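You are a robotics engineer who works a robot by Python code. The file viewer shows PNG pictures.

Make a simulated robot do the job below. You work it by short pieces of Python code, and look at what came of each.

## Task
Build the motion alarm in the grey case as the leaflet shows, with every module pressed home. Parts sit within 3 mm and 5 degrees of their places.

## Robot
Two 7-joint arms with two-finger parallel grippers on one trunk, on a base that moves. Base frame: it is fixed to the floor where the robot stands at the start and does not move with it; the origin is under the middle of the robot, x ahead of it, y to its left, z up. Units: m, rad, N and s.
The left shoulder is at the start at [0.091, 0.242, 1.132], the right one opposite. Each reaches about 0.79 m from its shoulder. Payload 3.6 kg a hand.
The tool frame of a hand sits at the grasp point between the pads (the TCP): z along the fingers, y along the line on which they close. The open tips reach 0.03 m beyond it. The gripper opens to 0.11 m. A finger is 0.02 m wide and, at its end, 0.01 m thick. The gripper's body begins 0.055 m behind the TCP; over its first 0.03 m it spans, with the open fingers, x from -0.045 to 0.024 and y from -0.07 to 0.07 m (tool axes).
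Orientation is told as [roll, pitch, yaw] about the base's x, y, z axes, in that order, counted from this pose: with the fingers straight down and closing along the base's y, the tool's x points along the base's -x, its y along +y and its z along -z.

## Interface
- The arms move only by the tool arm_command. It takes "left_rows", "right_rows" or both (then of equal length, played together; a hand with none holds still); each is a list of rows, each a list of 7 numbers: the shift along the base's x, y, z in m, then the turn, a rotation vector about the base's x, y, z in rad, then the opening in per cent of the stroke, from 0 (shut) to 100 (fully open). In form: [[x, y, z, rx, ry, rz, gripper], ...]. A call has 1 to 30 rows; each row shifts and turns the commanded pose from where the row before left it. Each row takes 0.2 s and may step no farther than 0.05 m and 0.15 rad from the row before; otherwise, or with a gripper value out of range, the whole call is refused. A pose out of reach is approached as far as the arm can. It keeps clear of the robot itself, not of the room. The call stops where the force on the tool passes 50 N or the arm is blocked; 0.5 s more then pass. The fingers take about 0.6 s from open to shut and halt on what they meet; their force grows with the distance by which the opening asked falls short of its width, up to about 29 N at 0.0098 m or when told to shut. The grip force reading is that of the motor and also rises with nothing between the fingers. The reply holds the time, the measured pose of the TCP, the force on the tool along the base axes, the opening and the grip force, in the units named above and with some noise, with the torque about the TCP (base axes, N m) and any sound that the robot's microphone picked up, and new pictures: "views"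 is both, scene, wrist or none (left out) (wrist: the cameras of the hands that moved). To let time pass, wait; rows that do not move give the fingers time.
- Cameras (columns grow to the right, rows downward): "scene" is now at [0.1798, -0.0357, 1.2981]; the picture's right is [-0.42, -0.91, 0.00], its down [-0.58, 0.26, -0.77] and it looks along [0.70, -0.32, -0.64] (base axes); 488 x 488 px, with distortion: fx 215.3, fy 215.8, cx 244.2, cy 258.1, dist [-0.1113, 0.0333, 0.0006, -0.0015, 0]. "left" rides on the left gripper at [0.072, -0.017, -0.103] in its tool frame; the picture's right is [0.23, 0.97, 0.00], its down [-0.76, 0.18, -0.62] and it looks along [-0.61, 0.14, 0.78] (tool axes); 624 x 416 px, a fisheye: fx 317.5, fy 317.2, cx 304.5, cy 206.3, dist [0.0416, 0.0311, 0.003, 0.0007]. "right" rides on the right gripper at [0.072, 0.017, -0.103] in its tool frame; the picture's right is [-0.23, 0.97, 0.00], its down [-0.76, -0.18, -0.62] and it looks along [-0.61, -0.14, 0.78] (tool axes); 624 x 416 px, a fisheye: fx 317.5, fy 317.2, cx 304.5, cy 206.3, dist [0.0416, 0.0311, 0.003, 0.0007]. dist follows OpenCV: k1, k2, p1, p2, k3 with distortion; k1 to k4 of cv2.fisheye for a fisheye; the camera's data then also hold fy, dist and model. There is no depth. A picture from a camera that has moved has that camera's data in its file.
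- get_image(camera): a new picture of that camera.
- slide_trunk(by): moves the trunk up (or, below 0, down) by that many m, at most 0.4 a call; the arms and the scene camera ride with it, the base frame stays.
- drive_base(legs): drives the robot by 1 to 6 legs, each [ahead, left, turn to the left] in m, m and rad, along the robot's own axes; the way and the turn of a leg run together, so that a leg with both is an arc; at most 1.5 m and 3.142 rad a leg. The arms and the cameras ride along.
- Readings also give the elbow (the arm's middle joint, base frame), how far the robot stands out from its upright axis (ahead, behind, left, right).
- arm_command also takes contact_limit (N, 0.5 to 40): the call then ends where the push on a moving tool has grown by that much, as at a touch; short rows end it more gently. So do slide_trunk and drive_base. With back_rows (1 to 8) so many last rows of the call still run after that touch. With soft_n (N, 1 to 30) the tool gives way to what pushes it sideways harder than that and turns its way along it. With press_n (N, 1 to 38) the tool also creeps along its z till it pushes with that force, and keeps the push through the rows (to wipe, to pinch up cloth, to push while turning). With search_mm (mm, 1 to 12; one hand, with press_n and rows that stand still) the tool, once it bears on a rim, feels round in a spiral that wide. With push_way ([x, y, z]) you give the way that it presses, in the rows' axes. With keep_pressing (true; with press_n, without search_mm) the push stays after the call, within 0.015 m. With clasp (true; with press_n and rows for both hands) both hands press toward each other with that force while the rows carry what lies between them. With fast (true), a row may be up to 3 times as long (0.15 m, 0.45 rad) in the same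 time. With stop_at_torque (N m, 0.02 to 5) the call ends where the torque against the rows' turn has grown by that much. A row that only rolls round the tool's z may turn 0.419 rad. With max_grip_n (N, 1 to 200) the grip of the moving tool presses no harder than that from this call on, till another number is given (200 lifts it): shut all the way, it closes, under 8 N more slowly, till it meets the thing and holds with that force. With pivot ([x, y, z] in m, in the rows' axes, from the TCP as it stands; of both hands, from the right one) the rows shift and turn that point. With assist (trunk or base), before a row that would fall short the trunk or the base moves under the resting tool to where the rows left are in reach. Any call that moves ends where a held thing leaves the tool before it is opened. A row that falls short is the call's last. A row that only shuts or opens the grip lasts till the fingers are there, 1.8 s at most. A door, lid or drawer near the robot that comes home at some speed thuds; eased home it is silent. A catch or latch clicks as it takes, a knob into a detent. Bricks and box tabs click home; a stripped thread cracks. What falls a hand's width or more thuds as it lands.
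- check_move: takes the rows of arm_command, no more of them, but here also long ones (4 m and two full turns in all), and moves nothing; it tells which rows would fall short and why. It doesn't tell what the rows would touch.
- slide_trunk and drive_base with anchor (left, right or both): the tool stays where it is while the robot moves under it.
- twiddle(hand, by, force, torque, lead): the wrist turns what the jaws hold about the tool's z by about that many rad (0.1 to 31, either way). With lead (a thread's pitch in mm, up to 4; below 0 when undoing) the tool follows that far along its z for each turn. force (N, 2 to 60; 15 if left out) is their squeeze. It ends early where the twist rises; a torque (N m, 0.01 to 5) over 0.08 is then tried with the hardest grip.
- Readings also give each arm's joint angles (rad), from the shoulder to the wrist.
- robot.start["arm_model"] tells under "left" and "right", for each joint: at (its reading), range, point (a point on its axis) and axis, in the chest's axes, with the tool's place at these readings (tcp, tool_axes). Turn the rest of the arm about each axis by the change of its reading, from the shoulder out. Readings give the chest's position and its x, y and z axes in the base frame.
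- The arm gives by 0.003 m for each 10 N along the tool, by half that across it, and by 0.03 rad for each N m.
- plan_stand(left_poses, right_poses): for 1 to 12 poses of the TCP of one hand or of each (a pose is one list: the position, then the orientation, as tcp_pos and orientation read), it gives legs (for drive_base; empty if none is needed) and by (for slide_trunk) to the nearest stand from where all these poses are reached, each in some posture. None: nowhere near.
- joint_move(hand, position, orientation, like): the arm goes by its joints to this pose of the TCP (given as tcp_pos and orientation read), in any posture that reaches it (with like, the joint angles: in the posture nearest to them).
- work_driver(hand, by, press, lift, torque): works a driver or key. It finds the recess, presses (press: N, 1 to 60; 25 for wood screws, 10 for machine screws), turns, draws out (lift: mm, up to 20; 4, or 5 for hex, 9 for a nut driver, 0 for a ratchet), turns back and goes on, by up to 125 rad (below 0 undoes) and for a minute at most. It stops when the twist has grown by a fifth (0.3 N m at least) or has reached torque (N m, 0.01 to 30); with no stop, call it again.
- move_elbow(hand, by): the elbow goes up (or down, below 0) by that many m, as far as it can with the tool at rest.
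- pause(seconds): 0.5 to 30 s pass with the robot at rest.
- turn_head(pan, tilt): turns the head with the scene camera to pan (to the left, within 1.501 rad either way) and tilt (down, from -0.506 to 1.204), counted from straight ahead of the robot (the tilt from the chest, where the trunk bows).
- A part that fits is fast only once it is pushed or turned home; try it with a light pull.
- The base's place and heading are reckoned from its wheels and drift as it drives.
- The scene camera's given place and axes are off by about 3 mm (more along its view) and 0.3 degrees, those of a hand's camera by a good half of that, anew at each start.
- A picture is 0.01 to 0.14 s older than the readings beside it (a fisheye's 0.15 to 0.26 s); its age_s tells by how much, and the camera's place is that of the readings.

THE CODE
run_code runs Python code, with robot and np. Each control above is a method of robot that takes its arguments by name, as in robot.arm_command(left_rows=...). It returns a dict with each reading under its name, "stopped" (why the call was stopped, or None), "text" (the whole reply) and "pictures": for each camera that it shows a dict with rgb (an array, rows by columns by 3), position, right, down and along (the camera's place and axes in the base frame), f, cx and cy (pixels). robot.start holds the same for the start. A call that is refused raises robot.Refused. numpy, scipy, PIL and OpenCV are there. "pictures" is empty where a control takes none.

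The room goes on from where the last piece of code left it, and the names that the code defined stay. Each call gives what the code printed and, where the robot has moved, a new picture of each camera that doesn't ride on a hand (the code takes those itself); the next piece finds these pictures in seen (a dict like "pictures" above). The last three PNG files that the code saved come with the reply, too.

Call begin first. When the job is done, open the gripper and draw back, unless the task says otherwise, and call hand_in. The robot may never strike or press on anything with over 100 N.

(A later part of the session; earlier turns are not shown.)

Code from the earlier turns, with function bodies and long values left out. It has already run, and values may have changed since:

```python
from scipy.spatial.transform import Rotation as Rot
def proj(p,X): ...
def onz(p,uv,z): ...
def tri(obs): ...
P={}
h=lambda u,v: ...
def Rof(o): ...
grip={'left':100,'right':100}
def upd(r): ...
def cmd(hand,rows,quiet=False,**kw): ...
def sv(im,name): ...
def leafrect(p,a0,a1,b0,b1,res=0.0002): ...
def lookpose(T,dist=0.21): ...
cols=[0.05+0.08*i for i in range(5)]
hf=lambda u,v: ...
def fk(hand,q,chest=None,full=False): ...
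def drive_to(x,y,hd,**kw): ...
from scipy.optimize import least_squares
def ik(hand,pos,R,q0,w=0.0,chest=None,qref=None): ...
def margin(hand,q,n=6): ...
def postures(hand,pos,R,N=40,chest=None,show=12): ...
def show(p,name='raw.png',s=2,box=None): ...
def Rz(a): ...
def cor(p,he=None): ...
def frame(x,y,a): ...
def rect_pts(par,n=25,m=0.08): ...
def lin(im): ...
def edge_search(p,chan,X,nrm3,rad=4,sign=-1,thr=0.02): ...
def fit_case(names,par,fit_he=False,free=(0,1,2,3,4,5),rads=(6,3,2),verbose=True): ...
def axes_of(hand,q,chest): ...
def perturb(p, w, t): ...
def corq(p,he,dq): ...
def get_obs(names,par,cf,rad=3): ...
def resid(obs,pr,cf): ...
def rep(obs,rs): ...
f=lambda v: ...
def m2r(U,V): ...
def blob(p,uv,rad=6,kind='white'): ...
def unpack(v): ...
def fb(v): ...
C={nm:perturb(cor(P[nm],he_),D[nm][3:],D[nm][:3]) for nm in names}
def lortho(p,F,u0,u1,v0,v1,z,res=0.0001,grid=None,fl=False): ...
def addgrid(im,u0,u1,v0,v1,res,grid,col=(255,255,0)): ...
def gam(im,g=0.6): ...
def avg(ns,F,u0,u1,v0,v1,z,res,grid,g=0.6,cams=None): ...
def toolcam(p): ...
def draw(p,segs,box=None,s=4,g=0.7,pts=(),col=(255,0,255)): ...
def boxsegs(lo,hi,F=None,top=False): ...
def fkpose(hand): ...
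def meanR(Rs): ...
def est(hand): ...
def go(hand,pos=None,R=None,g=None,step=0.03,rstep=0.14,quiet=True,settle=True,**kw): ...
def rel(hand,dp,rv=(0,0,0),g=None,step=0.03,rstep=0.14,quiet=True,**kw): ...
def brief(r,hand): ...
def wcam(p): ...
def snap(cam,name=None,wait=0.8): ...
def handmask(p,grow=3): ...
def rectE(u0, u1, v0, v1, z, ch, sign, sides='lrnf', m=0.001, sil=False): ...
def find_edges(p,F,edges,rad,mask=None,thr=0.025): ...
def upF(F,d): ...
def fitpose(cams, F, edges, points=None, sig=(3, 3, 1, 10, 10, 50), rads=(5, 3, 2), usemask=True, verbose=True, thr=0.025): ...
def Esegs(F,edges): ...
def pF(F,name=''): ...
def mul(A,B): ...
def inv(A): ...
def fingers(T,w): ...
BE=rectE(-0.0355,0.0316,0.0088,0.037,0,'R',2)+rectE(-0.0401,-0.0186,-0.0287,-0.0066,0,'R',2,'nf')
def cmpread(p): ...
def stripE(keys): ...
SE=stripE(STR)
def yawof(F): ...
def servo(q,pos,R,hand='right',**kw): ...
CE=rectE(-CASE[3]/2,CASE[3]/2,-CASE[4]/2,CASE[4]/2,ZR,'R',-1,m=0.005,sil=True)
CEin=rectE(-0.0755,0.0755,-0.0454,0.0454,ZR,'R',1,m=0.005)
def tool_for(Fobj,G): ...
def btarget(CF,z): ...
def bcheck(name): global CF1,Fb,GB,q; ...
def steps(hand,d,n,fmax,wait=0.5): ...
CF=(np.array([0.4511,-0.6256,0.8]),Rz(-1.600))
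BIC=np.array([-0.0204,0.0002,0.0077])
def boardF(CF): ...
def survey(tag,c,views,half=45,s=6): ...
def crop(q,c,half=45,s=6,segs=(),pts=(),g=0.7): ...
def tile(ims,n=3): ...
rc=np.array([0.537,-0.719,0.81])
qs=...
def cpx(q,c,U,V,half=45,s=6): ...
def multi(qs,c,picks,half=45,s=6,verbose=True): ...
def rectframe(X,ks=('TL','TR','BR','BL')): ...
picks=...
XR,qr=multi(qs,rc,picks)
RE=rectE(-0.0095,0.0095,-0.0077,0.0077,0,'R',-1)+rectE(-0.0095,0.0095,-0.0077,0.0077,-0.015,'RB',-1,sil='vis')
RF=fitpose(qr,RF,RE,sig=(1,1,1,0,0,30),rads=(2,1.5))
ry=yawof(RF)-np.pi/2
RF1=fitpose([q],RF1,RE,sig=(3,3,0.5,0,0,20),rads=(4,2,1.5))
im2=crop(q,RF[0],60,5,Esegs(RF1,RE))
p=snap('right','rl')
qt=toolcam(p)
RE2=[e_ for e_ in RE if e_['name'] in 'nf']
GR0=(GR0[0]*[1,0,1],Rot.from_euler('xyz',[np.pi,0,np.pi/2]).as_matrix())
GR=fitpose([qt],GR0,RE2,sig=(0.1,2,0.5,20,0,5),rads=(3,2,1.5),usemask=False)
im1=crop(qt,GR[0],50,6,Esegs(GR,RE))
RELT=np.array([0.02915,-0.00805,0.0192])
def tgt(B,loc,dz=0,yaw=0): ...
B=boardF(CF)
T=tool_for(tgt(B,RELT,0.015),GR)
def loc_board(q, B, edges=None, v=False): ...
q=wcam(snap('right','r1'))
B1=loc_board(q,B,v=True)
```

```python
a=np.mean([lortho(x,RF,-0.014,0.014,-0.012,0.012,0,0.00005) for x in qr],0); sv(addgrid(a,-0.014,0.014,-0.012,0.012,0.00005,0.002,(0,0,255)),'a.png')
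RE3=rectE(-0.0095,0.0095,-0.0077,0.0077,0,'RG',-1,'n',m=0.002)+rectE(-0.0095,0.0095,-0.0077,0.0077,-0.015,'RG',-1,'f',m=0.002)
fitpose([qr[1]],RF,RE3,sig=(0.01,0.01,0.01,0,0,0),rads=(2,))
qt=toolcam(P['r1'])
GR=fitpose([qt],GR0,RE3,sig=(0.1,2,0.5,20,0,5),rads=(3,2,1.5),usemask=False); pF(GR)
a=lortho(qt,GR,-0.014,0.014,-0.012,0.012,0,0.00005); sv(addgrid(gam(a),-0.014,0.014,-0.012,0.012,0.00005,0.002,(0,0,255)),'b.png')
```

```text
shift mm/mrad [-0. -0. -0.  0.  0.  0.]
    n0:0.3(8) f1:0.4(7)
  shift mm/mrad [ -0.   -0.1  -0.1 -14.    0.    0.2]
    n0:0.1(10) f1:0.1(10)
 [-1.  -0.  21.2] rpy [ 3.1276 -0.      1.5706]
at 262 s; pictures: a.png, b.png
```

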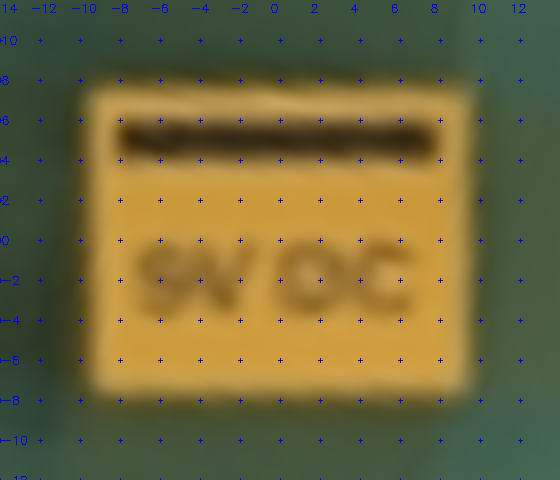

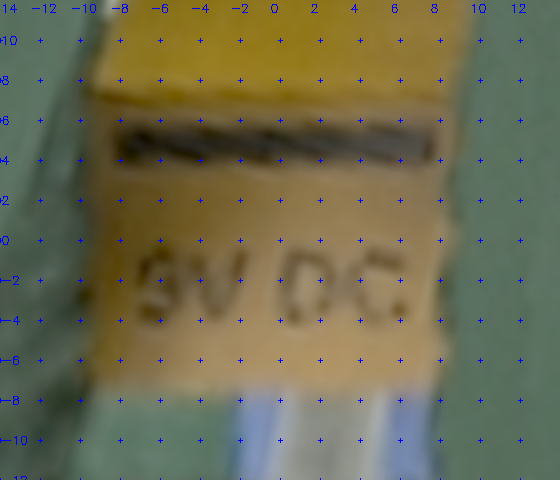

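```python
GR=(np.array([-0.00105,-0.0001,0.0211]),GR0[1])
def flatF(F): return (F[0],Rz(yawof(F)))
def align(q,B1,loc,G,dz,yaw=0,**kw):
    T=tool_for(tgt(flatF(B1),loc,dz,yaw),G); return servo(q,T[0],T[1],**kw)
def look_off(name,loc,G,edges=None,yaw=0):
    global q,B1
    q=wcam(snap('right',name)); B1=loc_board(q,B1,edges)
    off=mul(inv(tgt(B1,loc,0,yaw)),mul(q['T'],G)); pF(off,'off'); return off
align(q,B1,RELT,GR,0.0065,step=0.002,contact_limit=3)
off=look_off('r2',RELT,GR)
align(q,B1,RELT,GR,0.006)
off=look_off('r3',RELT,GR)
r=steps('right',(0,0,-0.0007),12,5)
off=look_off('r4',RELT,GR)
sv(draw(q,[],(200,60,420,230),5),'a.png')
```

```text
servo [-1.   0.4 -7.7] [ 2.2 -0.6  1.3]
off [0.3 0.8 7. ] rpy [-0.003   0.0003  0.0057]
  servo [-0.7  0.3 -0.9] [ 0.2  0.  -5.7]
off [ 0.6 -0.3  5.5] rpy [-0.0033  0.001  -0.003 ]
0 fk [ 442.  -633.6  853.2] z 0.8522 F [-0.3  0.5 -0.4] T [0.01, -0.03, -0.02] w 0.0179 []
1 fk [ 442.1 -633.4  852.4] z 0.8517 F [-0.2 -0.2  0.1] T [0.04, 0.05, 0.0] w 0.0179 []
2 fk [ 442.8 -633.7  852.2] z 0.8519 F [ 1.1  0.5 -0.2] T [-0.03, 0.02, 0.0] w 0.0179 []
3 fk [ 441.9 -633.9  851.1] z 0.8512 F [0.4 0.3 0.5] T [0.01, 0.0, -0.03] w 0.0179 []
4 fk [ 442.5 -634.2  850.7] z 0.8507 F [-0.5 -0.2 -0.1] T [0.01, -0.03, -0.02] w 0.0179 []
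5 fk [ 442.3 -633.8  850.2] z 0.8499 F [-0.5  0.   0.6] T [-0.02, 0.0, -0.01] w 0.0179 []
6 fk [ 442.7 -633.9  850.1] z 0.8494 F [ 0.3 -0.3  0.3] T [0.02, 0.03, 0.04] w 0.0179 []
7 fk [ 442.7 -633.9  849.2] z 0.8495 F [-0.5 -0.1  2.8] T [-0.02, 0.03, -0.03] w 0.0179 ['heard: snap']
8 fk [ 442.7 -633.9  849.1] z 0.8495 F [-1.4 -1.   3.3] T [0.0, 0.05, -0.01] w 0.0179 []
9 fk [ 442.6 -634.   849.3] z 0.8494 F [0.2 2.1 5.9] T [0.03, 0.08, 0.03] w 0.0179 []
off [0.7 0.5 1.2] rpy [-0.003   0.0029 -0.0048]
at 276 s; pictures: scene, a.png
```

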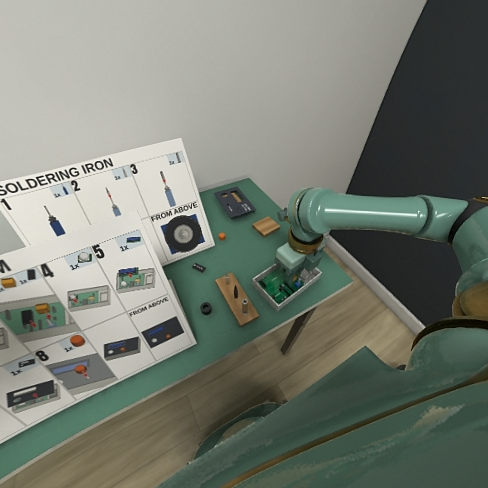

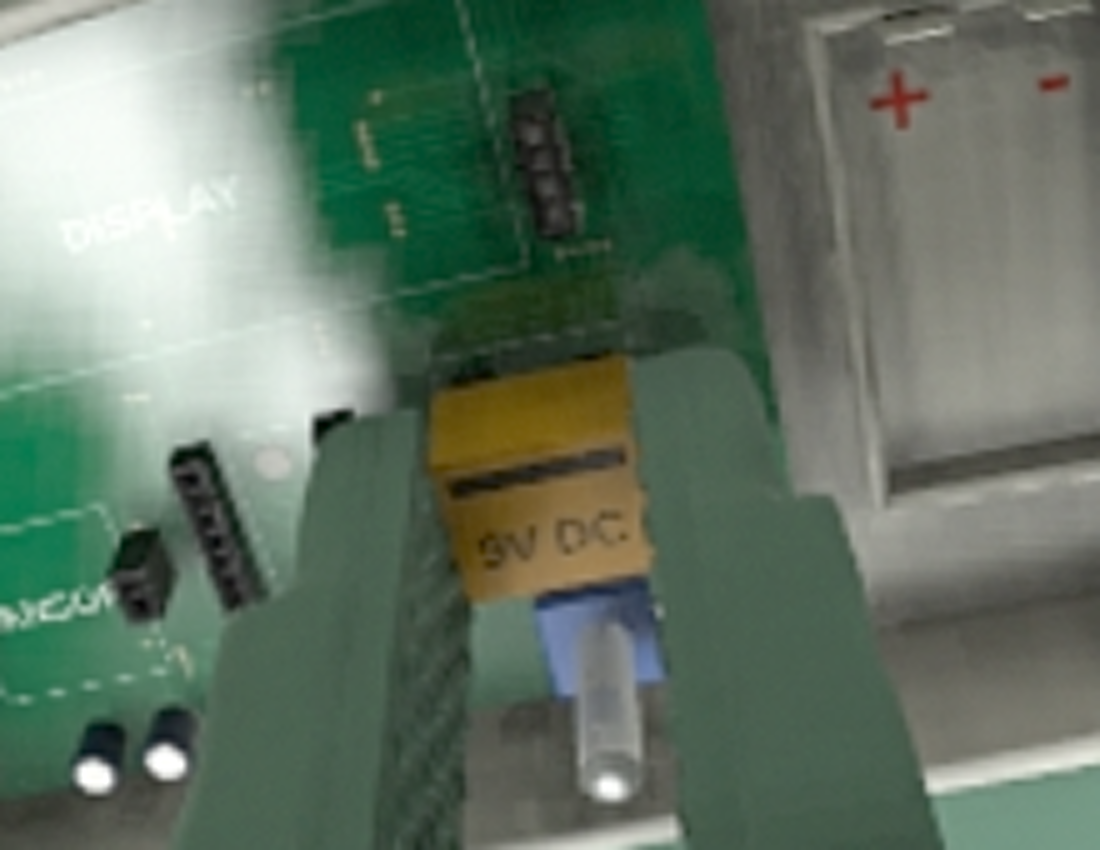

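```python
r=steps('right',(0,0,-0.001),8,17)
off=look_off('r5',RELT,GR)
GR2=fitpose([toolcam(P['r5'])],GR,RE3,sig=(0.1,0.3,2,20,0,5),rads=(3,2,1.5),usemask=False); pF(GR2)
sv(draw(q,[],(200,60,420,230),5),'a.png')
```

```text
0 fk [ 442.6 -635.   849.2] z 0.8494 F [ 0.  -2.3  9.1] T [0.01, 0.04, -0.04] w 0.0179 []
1 fk [ 442.4 -635.3  849.2] z 0.8494 F [ 1.   0.5 11.3] T [0.02, 0.05, 0.0] w 0.0179 []
2 fk [ 442.1 -634.6  848.7] z 0.8494 F [ 0.4 -2.4 13.8] T [0.01, 0.11, 0.0] w 0.0179 []
3 fk [ 442.5 -635.3  849.1] z 0.8494 F [ 1.8 -0.1 16.8] T [0.04, 0.12, 0.01] w 0.0179 []
4 fk [ 443.4 -634.3  848.9] z 0.8494 F [-1.2 -2.5 19.2] T [0.03, 0.11, 0.01] w 0.0179 []
off [0.6 0.4 1.3] rpy [ 0.0001 -0.0001 -0.0055]
  shift mm/mrad [0.  0.  0.  1.4 0.  0.2]
    n0:-0.0(10) f1:-0.1(3)
 [-1.  -0.1 21.1] rpy [-3.1402  0.      1.5706]
at 281 s; pictures: scene, a.png
```

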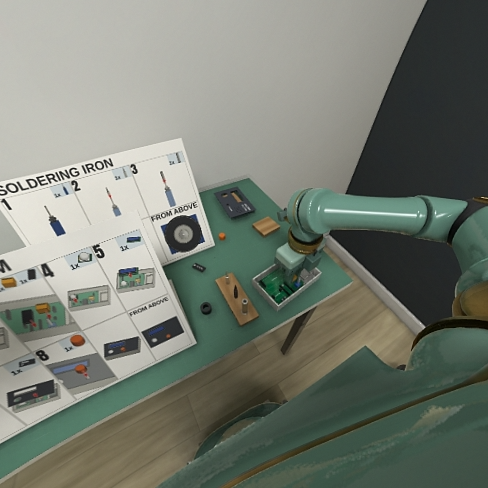

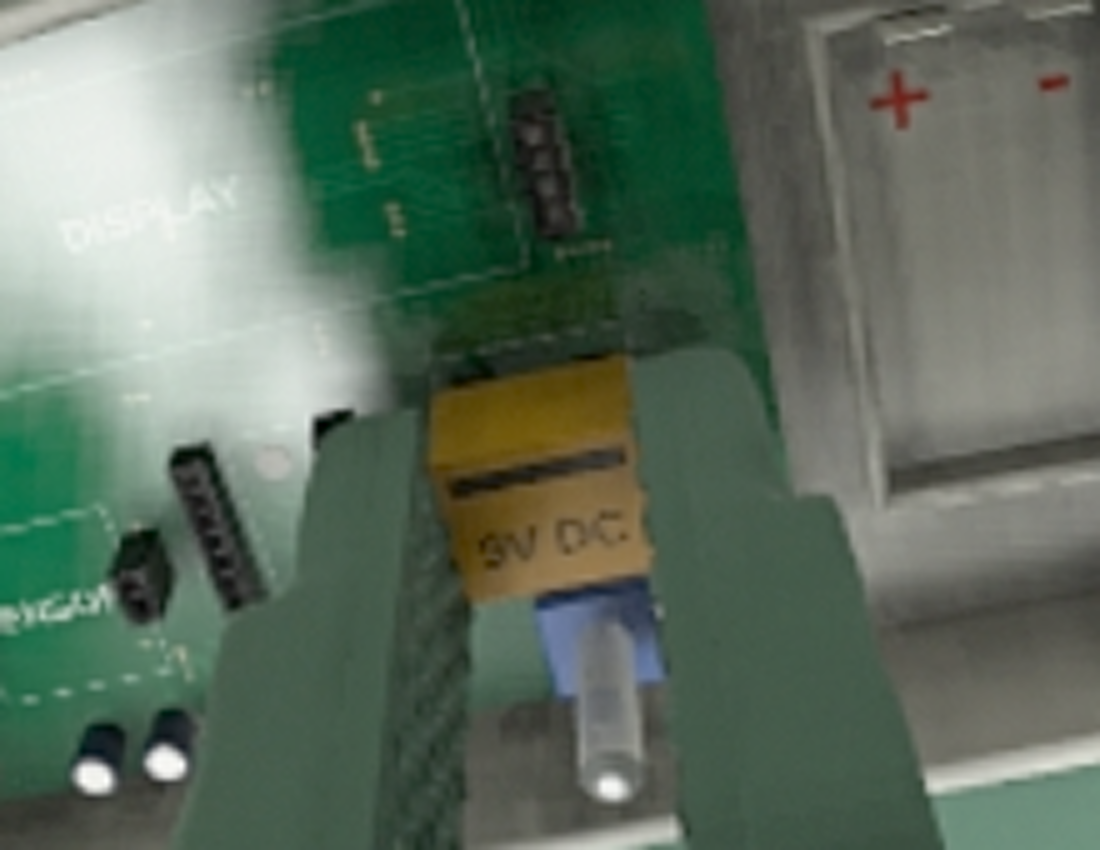

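```python
def relieve(hand='right',to=2.5):
    for i in range(8):
        r=upd(robot.pause(seconds=0.5)); fz=r[hand+'_wrist_force'][2]
        if fz<to: break
        cmd(hand,[[0,0,min(0.006,max(0.0007,(fz-1)*0.0003)),0,0,0,grip[hand]]],quiet=True)
    brief(r,hand)
relieve()
cmd('right',[[0,0,0,0,0,0,22]])
r=rel('right',[0,0,0.06],step=0.01,quiet=False)
q=wcam(snap('right','r6')); B1=loc_board(q,B1); pF(B1,'board')
Fr=fitpose([q],tgt(B1,RELT,0.0012),RE,sig=(1,1,0.3,0,0,30),rads=(3,2,1.5)); pF(mul(inv(B1),Fr),'relay in board')
sv(draw(q,Esegs(Fr,RE[:4]),(130,0,480,260),3),'b.png')
CF=mul(flatF(B1),(-BIC,np.eye(3)))
cmd('right',[[0,0,0,0,0,0,60]],quiet=True)
go('right',[0.56,-0.60,0.93],Rof([0,0,1.9]))
chc=np.array([0.636,-0.463,0.806])
print('leaflet2 front corners',onz(P['sv1'],h(677,213),0.805),'leaflet1 base corner',onz(P['sv1'],h(893,147),0.8))
qs,ims=survey('c',chc,[(1.9,0.04,0.90,0)])
sv(draw(qs[0],[],None,2),'a.png')
```

```text
right t 284.7 pos [0.4424, -0.6325, 0.8495] ori [0.001, 0.001, 3.107] F [-1.4, -0.2, 1.4] T [0.01, 0.0, 0.0] w 0.0179 ff 29.2 
right t 285.3 pos [0.4428, -0.6326, 0.8491] ori [0.001, 0.001, 3.107] F [0.0, -1.8, -1.8] T [0.04, -0.03, 0.02] w 0.0239 ff 0.0 
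right t 286.9 pos [0.443, -0.6331, 0.9091] ori [0.001, 0.002, 3.107] F [-0.1, 0.5, -0.3] T [0.01, -0.01, -0.01] w 0.0239 ff 0.1 
board [ 451.7 -604.3  807.7] rpy [ 0.0043 -0.0002 -1.5974]
  shift mm/mrad [ 0.3  0.3 -0.1  0.   0.  -6.6]
    l0:0.1(6) r1:0.0(6) n2:0.2(9) f3:0.0(9) r5:0.2(6) f7:0.2(8)
relay in board [29.4 -7.8 20.3] rpy [ 0.      0.     -0.0066]
leaflet2 front corners [ 0.6731 -0.5458  0.805 ] leaflet1 base corner [ 0.6518 -0.3837  0.8   ]
at 294 s; pictures: scene, b.png, a.png
```

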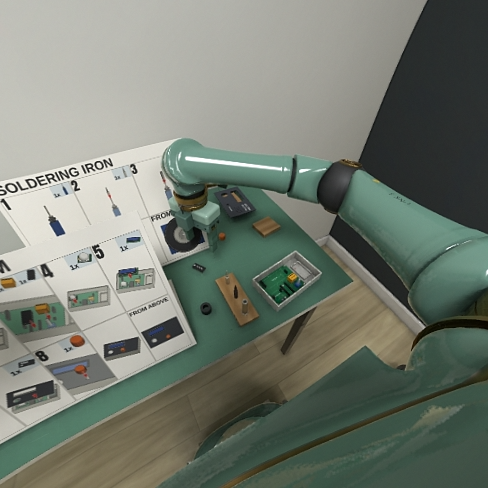

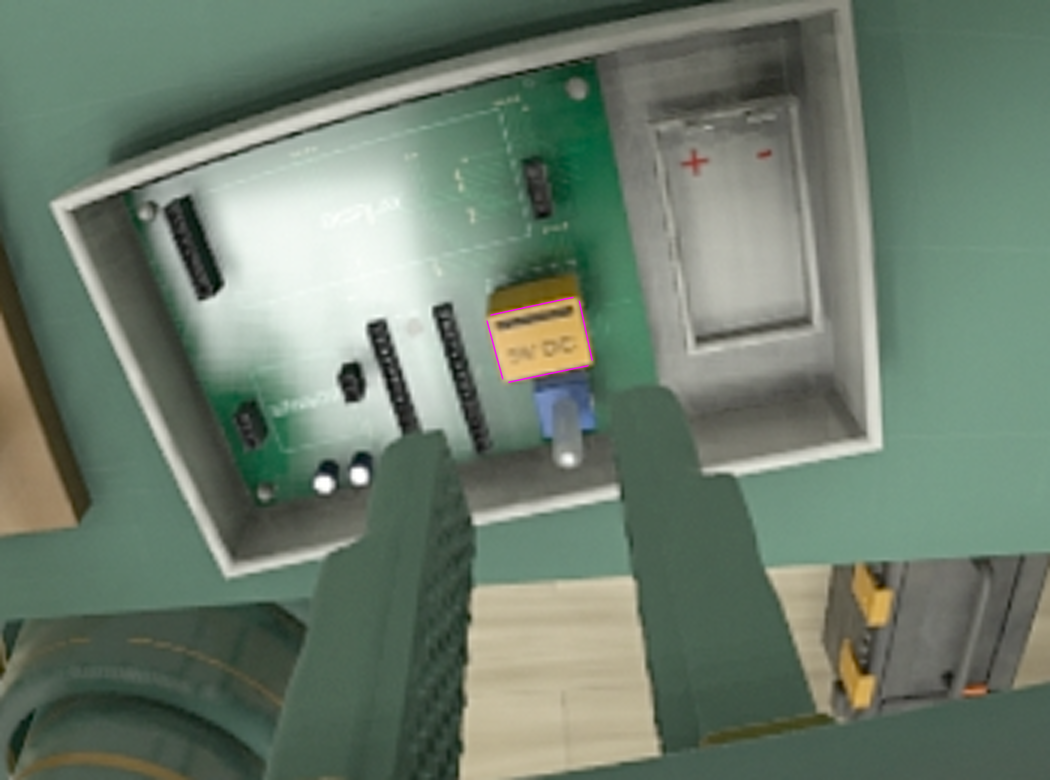

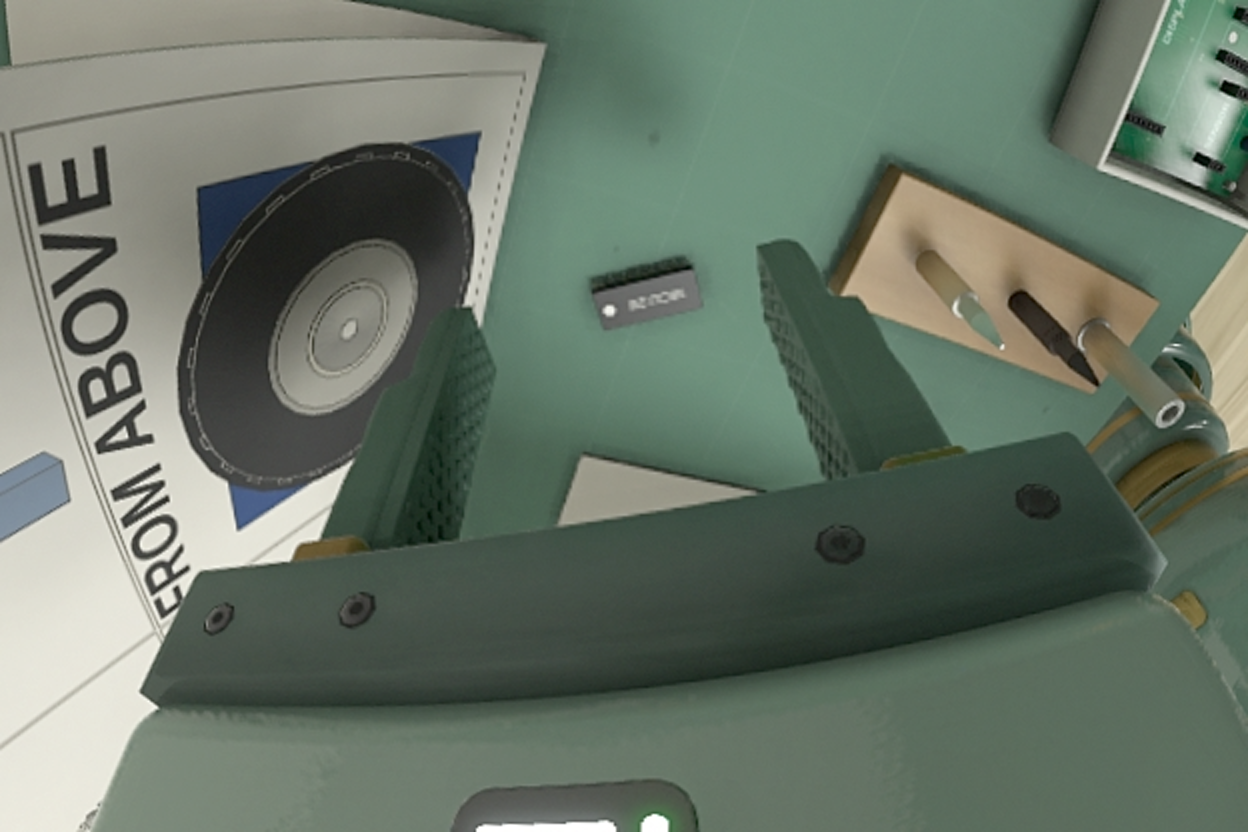

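```python
print('tube',tri([(C['k0'],np.array([528,107])),(C['k4'],np.array([530,115])),(qs[0],h(1170,410))]))
print('tip',tri([(C['k2'],np.array([527,94])),(C['k8'],np.array([91,81])),(qs[0],h(1003,347))]))
print('black',tri([(cor(P['c1']),h(1026,223)),(qs[0],h(1097,385))]))
q0=qs[0]
qs,ims=survey('cc',chc,[(1.9,0.01,0.885,0.1),(1.1,0.015,0.885,0.05),(0.35,0.02,0.895,0.0),(0.35,-0.01,0.885,0.15)],half=50,s=5)
qs=[q0]+qs; ims=[crop(q0,chc,50,5)]+ims
sv(tile(ims),'a.png')
```

```text
tube (array([ 0.4509, -0.4832,  0.8654]), [array([-0.8,  0.4]), array([-1.3, -0.4]), array([-0.3,  1.9])])
tip (array([ 0.5399, -0.4992,  0.8679]), [array([-0.6,  0.6]), array([0.4, 0.5]), array([-0.8,  1. ])])
black (array([ 0.495 , -0.4897,  0.8672]), [array([-2.2, -0.2]), array([-0.2,  2.4])])
at 304 s; pictures: scene, a.png
```

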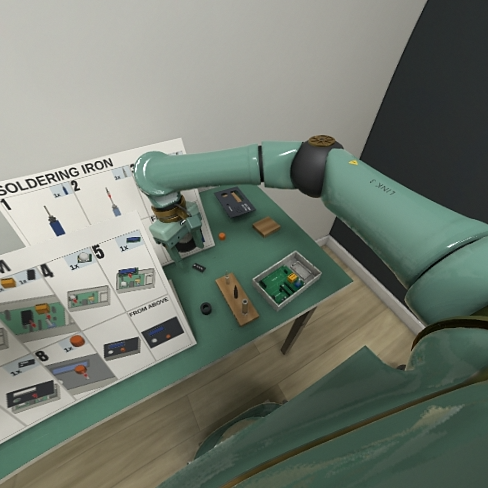

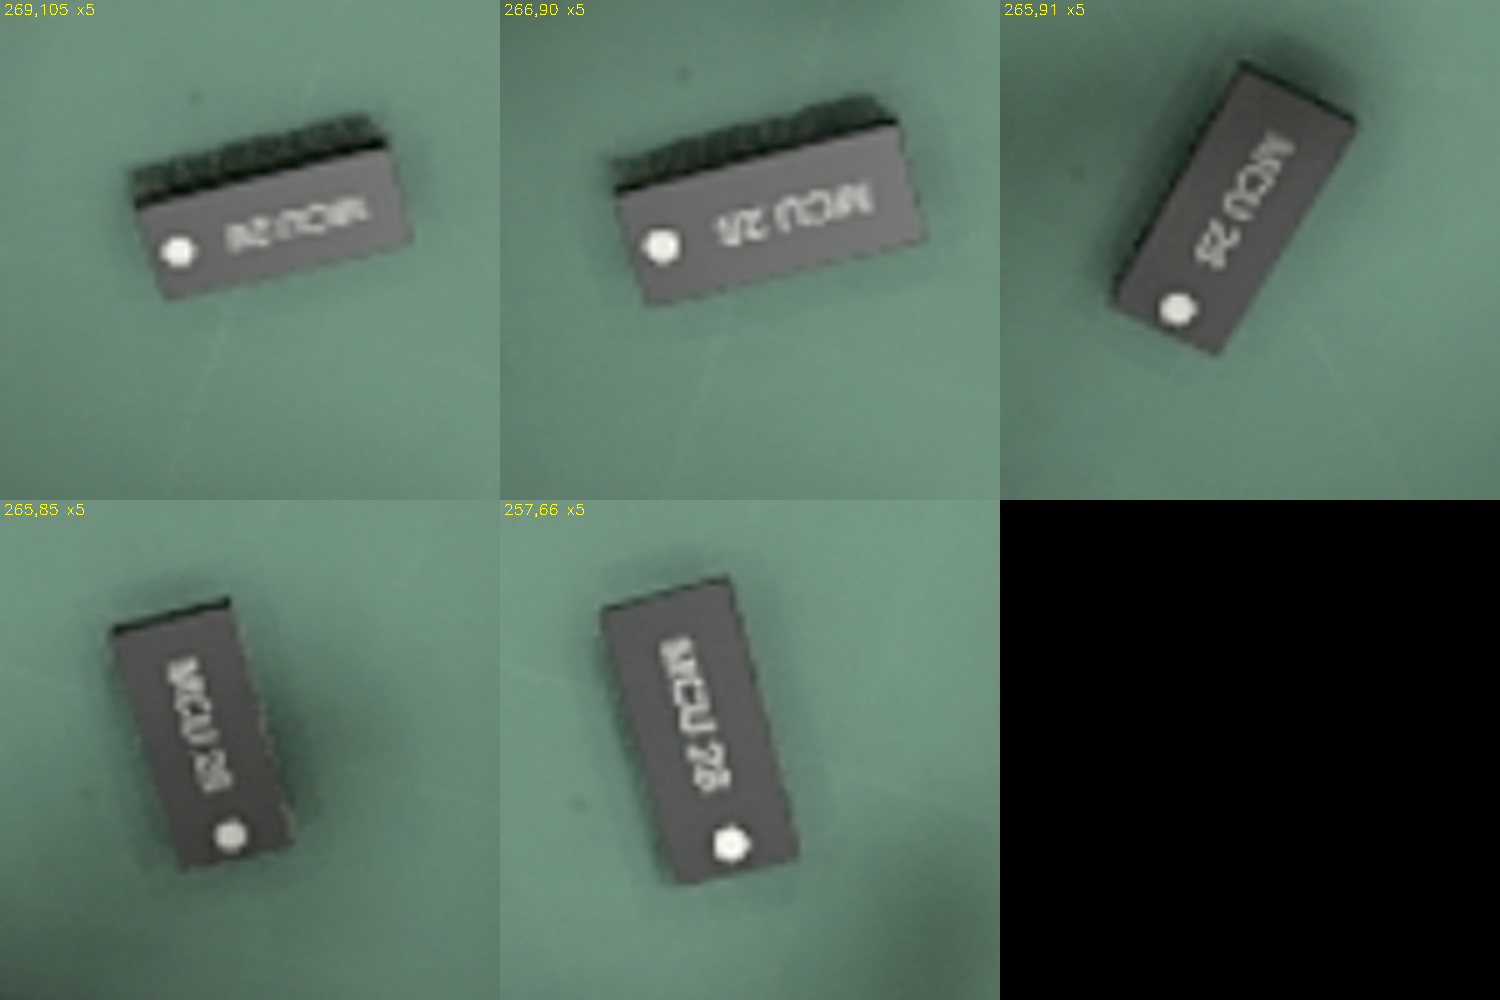

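```python
picks=[dict(TR=(136,210),BR=(386,148),BL=(414,240),TL=(167,303),dot=(179,251)),
dict(TR=(615,196),BR=(898,123),BL=(928,239),TL=(647,310),dot=(662,246)),
dict(TR=(1110,304),TL=(1218,357),BL=(1358,127),BR=(1243,66),dot=(1178,309)),
dict(BR=(110,637),BL=(231,608),TL=(293,846),TR=(181,873),dot=(231,835)),
dict(BR=(601,610),BL=(729,576),TL=(801,857),TR=(676,887),dot=(731,844))]
XC,qc=multi(qs,chc,picks,50,5); KF=rectframe(XC)
# side elevation of the right face, seen from view 0 and 1
ims=[]
for x in qc[:2]:
    Fs=mul(KF,(np.array([0.0076,0,0]),np.array([[0,0,1.],[1,0,0],[0,1,0]])))
    ims.append(addgrid(gam(lortho(x,Fs,-0.024,0.024,-0.014,0.004,0,0.00005),0.5),-0.024,0.024,-0.014,0.004,0.00005,0.002))
sv(np.vstack(ims),'a.png')
```

```text
BL [ 614.7 -468.8  809.4]
BR [ 620.6 -483.1  809.3]
TL [ 647.6 -455.6  809.7]
TR [ 653.2 -470.3  810.3]
dot [ 646.9 -464.3  810.1]
rms px 0.21847050244581703 cam shifts [[0.0, 0.2, 0.1], [-0.1, -0.3, -0.5], [-0.3, -0.0, 0.1], [0.0, 0.2, 0.2], [0.3, -0.0, -0.0]]
size 15.6 35.2 slope 0.015329806180739827 0.019977635928102807
 [ 634.  -469.5  809.7] rpy [ 0.      0.     -1.1937]
{'BL': [-7.7, -17.7, -0.3], 'BR': [7.7, -17.5, -0.4], 'TL': [-7.9, 17.7, 0.0], 'TR': [7.9, 17.5, 0.7], 'dot': [-0.0, 13.8, 0.4]}
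at 304 s; pictures: a.png
```

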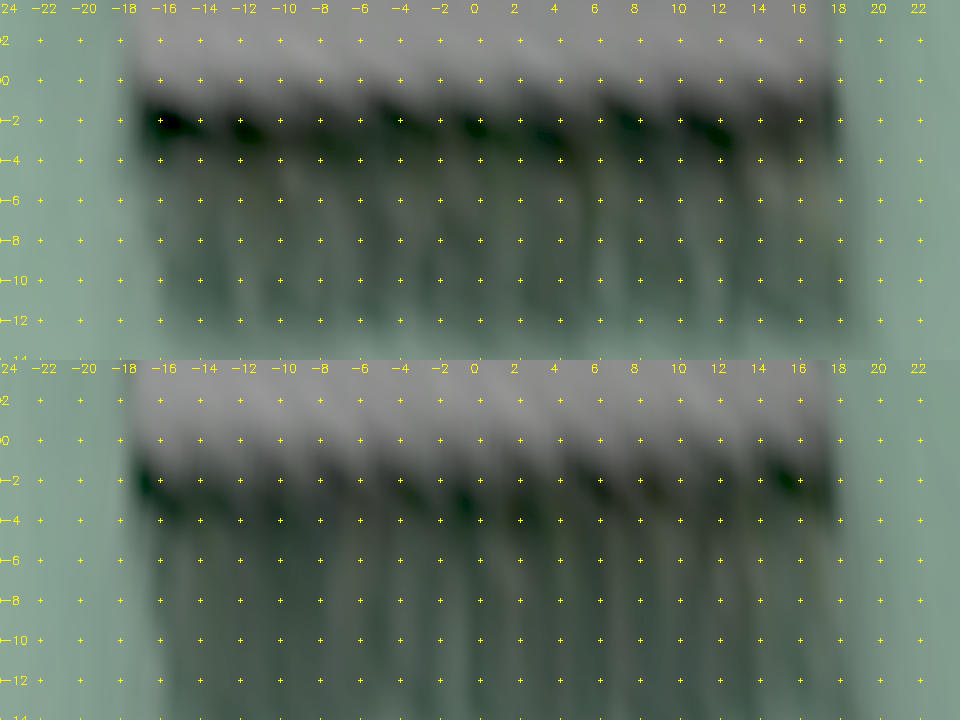

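```python
KE=rectE(-0.0077,0.0077,-0.0176,0.0176,0,'G',1,sil=True)+rectE(-0.0077,0.0077,-0.0176,0.0176,0,'R',-1,sil='vis')
KD=np.array([0,0.0138,0])
def fitchip(q,F,sig=(3,3,0.4,0,0,30),usemask=True,edges=KE,v=True):
    uv=blob(q,proj(q,F[0]+F[1]@KD),8)
    return fitpose([q],F,edges,points=[[(KD,uv)]],sig=sig,rads=(4,2,1.5),usemask=usemask,verbose=v)
cmd('right',[[0,0,0,0,0,0,24]],quiet=True)
def kgrip(F): return F[0]+F[1]@np.array([0,-0.0075,0.0262]),Rof([0,0,yawof(F)+np.pi/2])
g_,R_g=kgrip(KF); go('right',g_+[0,0,0.018],R_g,step=0.01)
q=wcam(snap('right')); KF1=fitchip(q,KF); im1=crop(q,KF[0],60,5,Esegs(KF1,KE))
g_,R_g=kgrip((np.r_[KF1[0][:2],0.8097],KF1[1])); r=servo(q,g_,R_g,step=0.003,contact_limit=3,quiet=False)
q=wcam(snap('right')); KF1=fitchip(q,KF1); im2=crop(q,KF[0],60,5,Esegs(KF1,KE))
GK0=mul(inv(q['T']),KF1); pF(GK0,'chip in tool'); pF(q['T'])
sv(tile([im1,im2],2),'a.png')
```

```text
shift mm/mrad [ 0.  -0.7  1.5  0.   0.  11.2]
    r1:-0.2(4) f3:-0.0(8) l4:-1.0(3) n6:-0.1(9)
    pts [ 0.  -0.1]
  servo [ -0.1  -0.4 -18.9] [ 1.4  4.9 11.7]
right t 309.6 pos [0.6258, -0.4734, 0.835] ori [0.002, 0.002, 0.395] F [-0.5, 0.1, -0.5] T [-0.02, 0.01, -0.01] w 0.0267 ff 0.2 
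  shift mm/mrad [-0.4 -0.4 -0.1  0.   0.  -4.6]
    f3:0.2(8) l4:-0.1(13) n6:0.0(10)
    pts [ 1.  -0.3]
chip in tool [-7.6  1.9 24.5] rpy [-3.1398  0.002  -1.5593]
 [ 626.7 -474.2  835.5] rpy [ 3.1396 -0.0018 -2.7464]
at 310 s; pictures: scene, a.png
```

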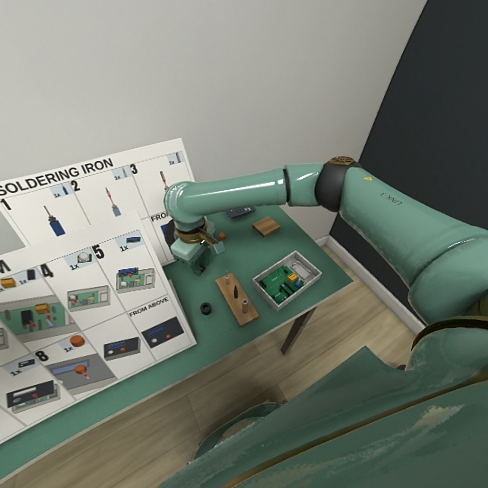

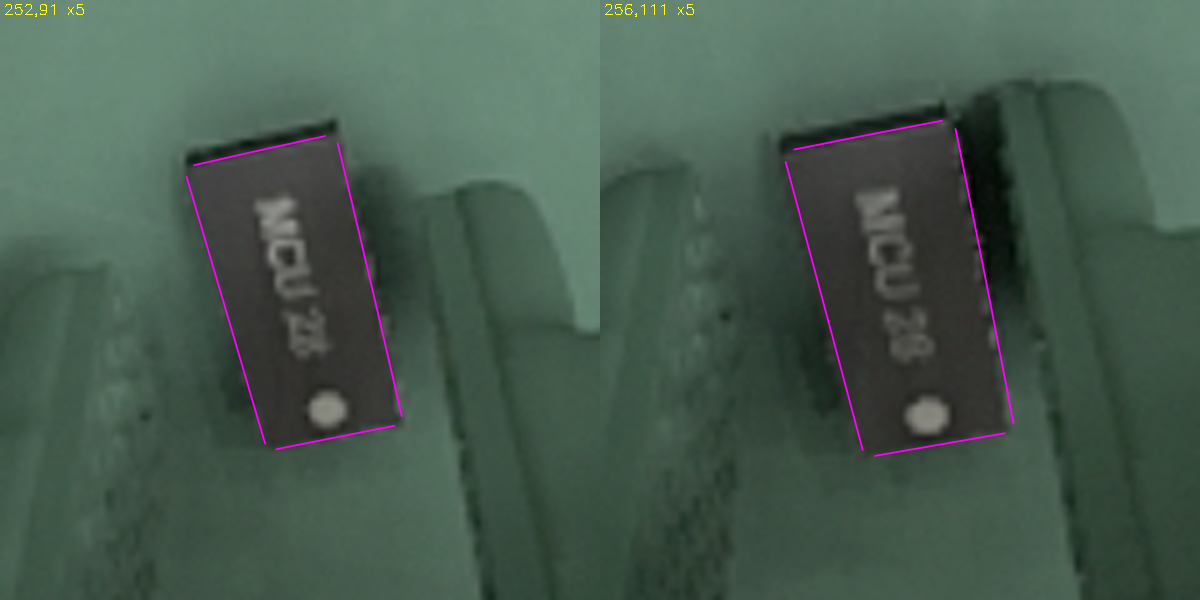

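```python
rel('right',q['T'][1]@np.array([0,0.0014,-0.0005]))
r=upd(robot.pause(seconds=0.5)); pF(est('right'))
r=cmd('right',[[0,0,0,0,0,0,0]])
r=rel('right',[0,0,0.01],step=0.003,quiet=False)
r=rel('right',[0,0,0.07],step=0.015,quiet=False)
p=snap('right','kl'); qt=toolcam(p)
GK=(np.array([-0.0076,0,0.026]),Rot.from_euler('xyz',[np.pi,0,-np.pi/2]).as_matrix())
sv(crop(qt,GK[0],60,7,Esegs(GK,KE),[GK[0]+GK[1]@KD]),'a.png')
ref=np.mean([lortho(x,KF,-0.012,0.012,-0.022,0.022,0,0.00005) for x in qc],0)
sv(np.hstack([addgrid(gam(x),-0.012,0.012,-0.022,0.022,0.00005,0.002) for x in (ref,lortho(qt,GK,-0.012,0.012,-0.022,0.022,0,0.00005))]),'b.png')
```

```text
[ 626.  -473.1  836.3] rpy [ 3.1393 -0.0019 -2.7464]
right t 312.7 pos [0.6259, -0.4725, 0.8362] ori [0.002, 0.002, 0.395] F [0.9, 0.0, 1.4] T [-0.02, -0.02, -0.04] w 0.0149 ff 29.1 
right t 313.8 pos [0.626, -0.4715, 0.8456] ori [0.002, 0.0, 0.395] F [-0.3, 0.1, -1.1] T [0.01, -0.03, 0.03] w 0.0149 ff 28.7 
right t 315.3 pos [0.6269, -0.4732, 0.9167] ori [0.004, 0.002, 0.395] F [-0.2, 0.2, 0.4] T [-0.01, 0.01, -0.02] w 0.0149 ff 28.9
at 316 s; pictures: scene, a.png, b.png
```

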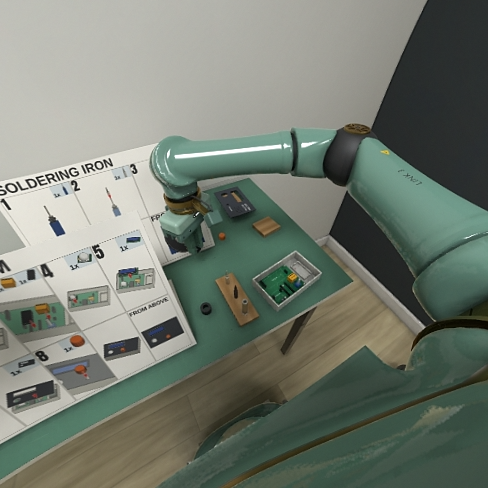

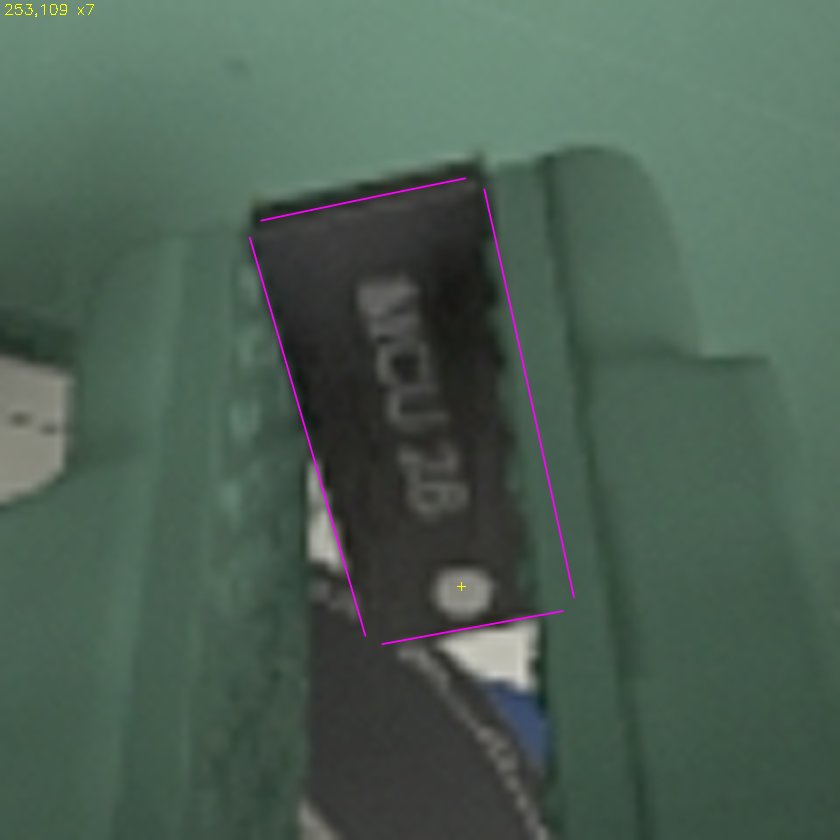

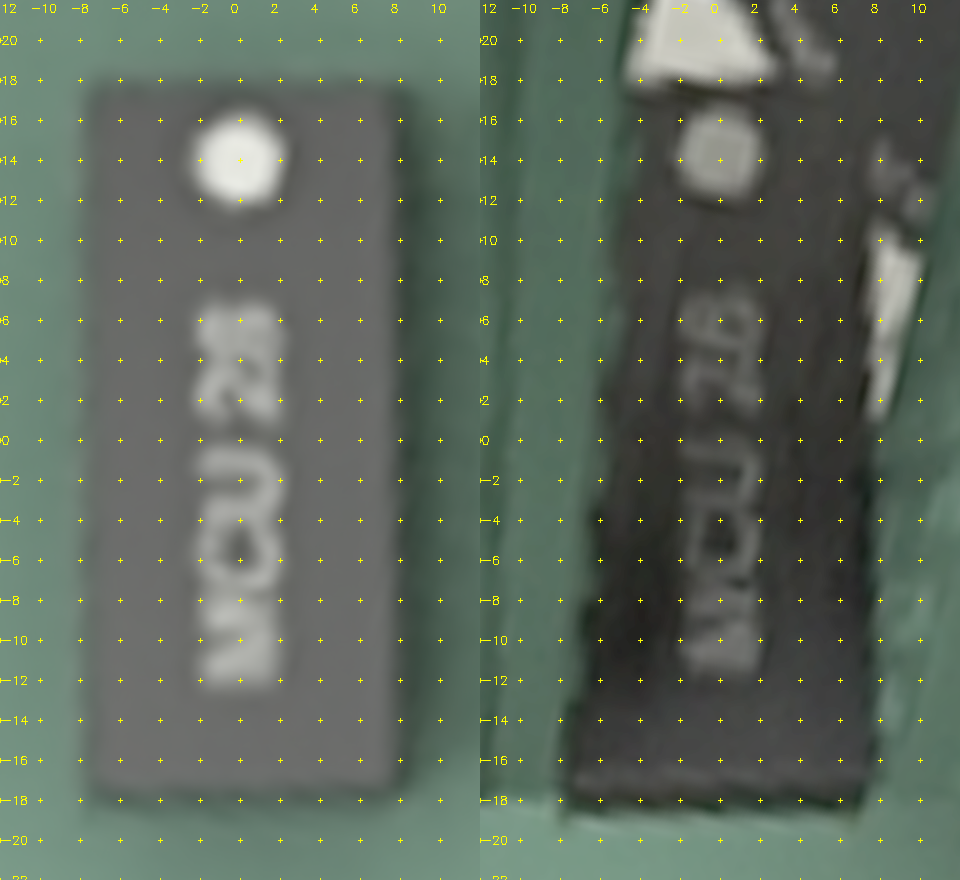

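```python
GK=(np.array([-0.0082,0,0.0265]),GK[1]); CHIPT=np.array([0.00102,-0.02055,0.009])
B1=boardF(CF)
go('right',[0.56,-0.58,0.93],Rof([0,0,0.1]))
T=tool_for(tgt(B1,CHIPT,0.05),GK); go('right',T[0],T[1])
T=tool_for(tgt(B1,CHIPT,0.02),GK); go('right',T[0],T[1],step=0.005)
SEk=stripE(['d8','d4','s3','s2','chipL','chipR'])+BE
off=look_off('k1',CHIPT,GK,SEk)
sv(draw(q,Esegs(B1,SEk),(100,0,500,280),4),'a.png')
align(q,B1,CHIPT,GK,0.0075,step=0.002,contact_limit=3)
off=look_off('k2',CHIPT,GK,SEk)
sv(draw(q,Esegs(B1,SEk)+Esegs(mul(q['T'],GK),KE),(100,0,500,280),4),'b.png')
```

```text
off [-1.1 -3.1 20. ] rpy [ 0.0017 -0.0037  0.0015]
  servo [  3.1  -1.3 -12.5] [ 3.4  1.3 -1.5]
off [ 0.4 -0.3  6.2] rpy [ 0.0022 -0.0046  0.0044]
at 326 s; pictures: scene, a.png, b.png
```

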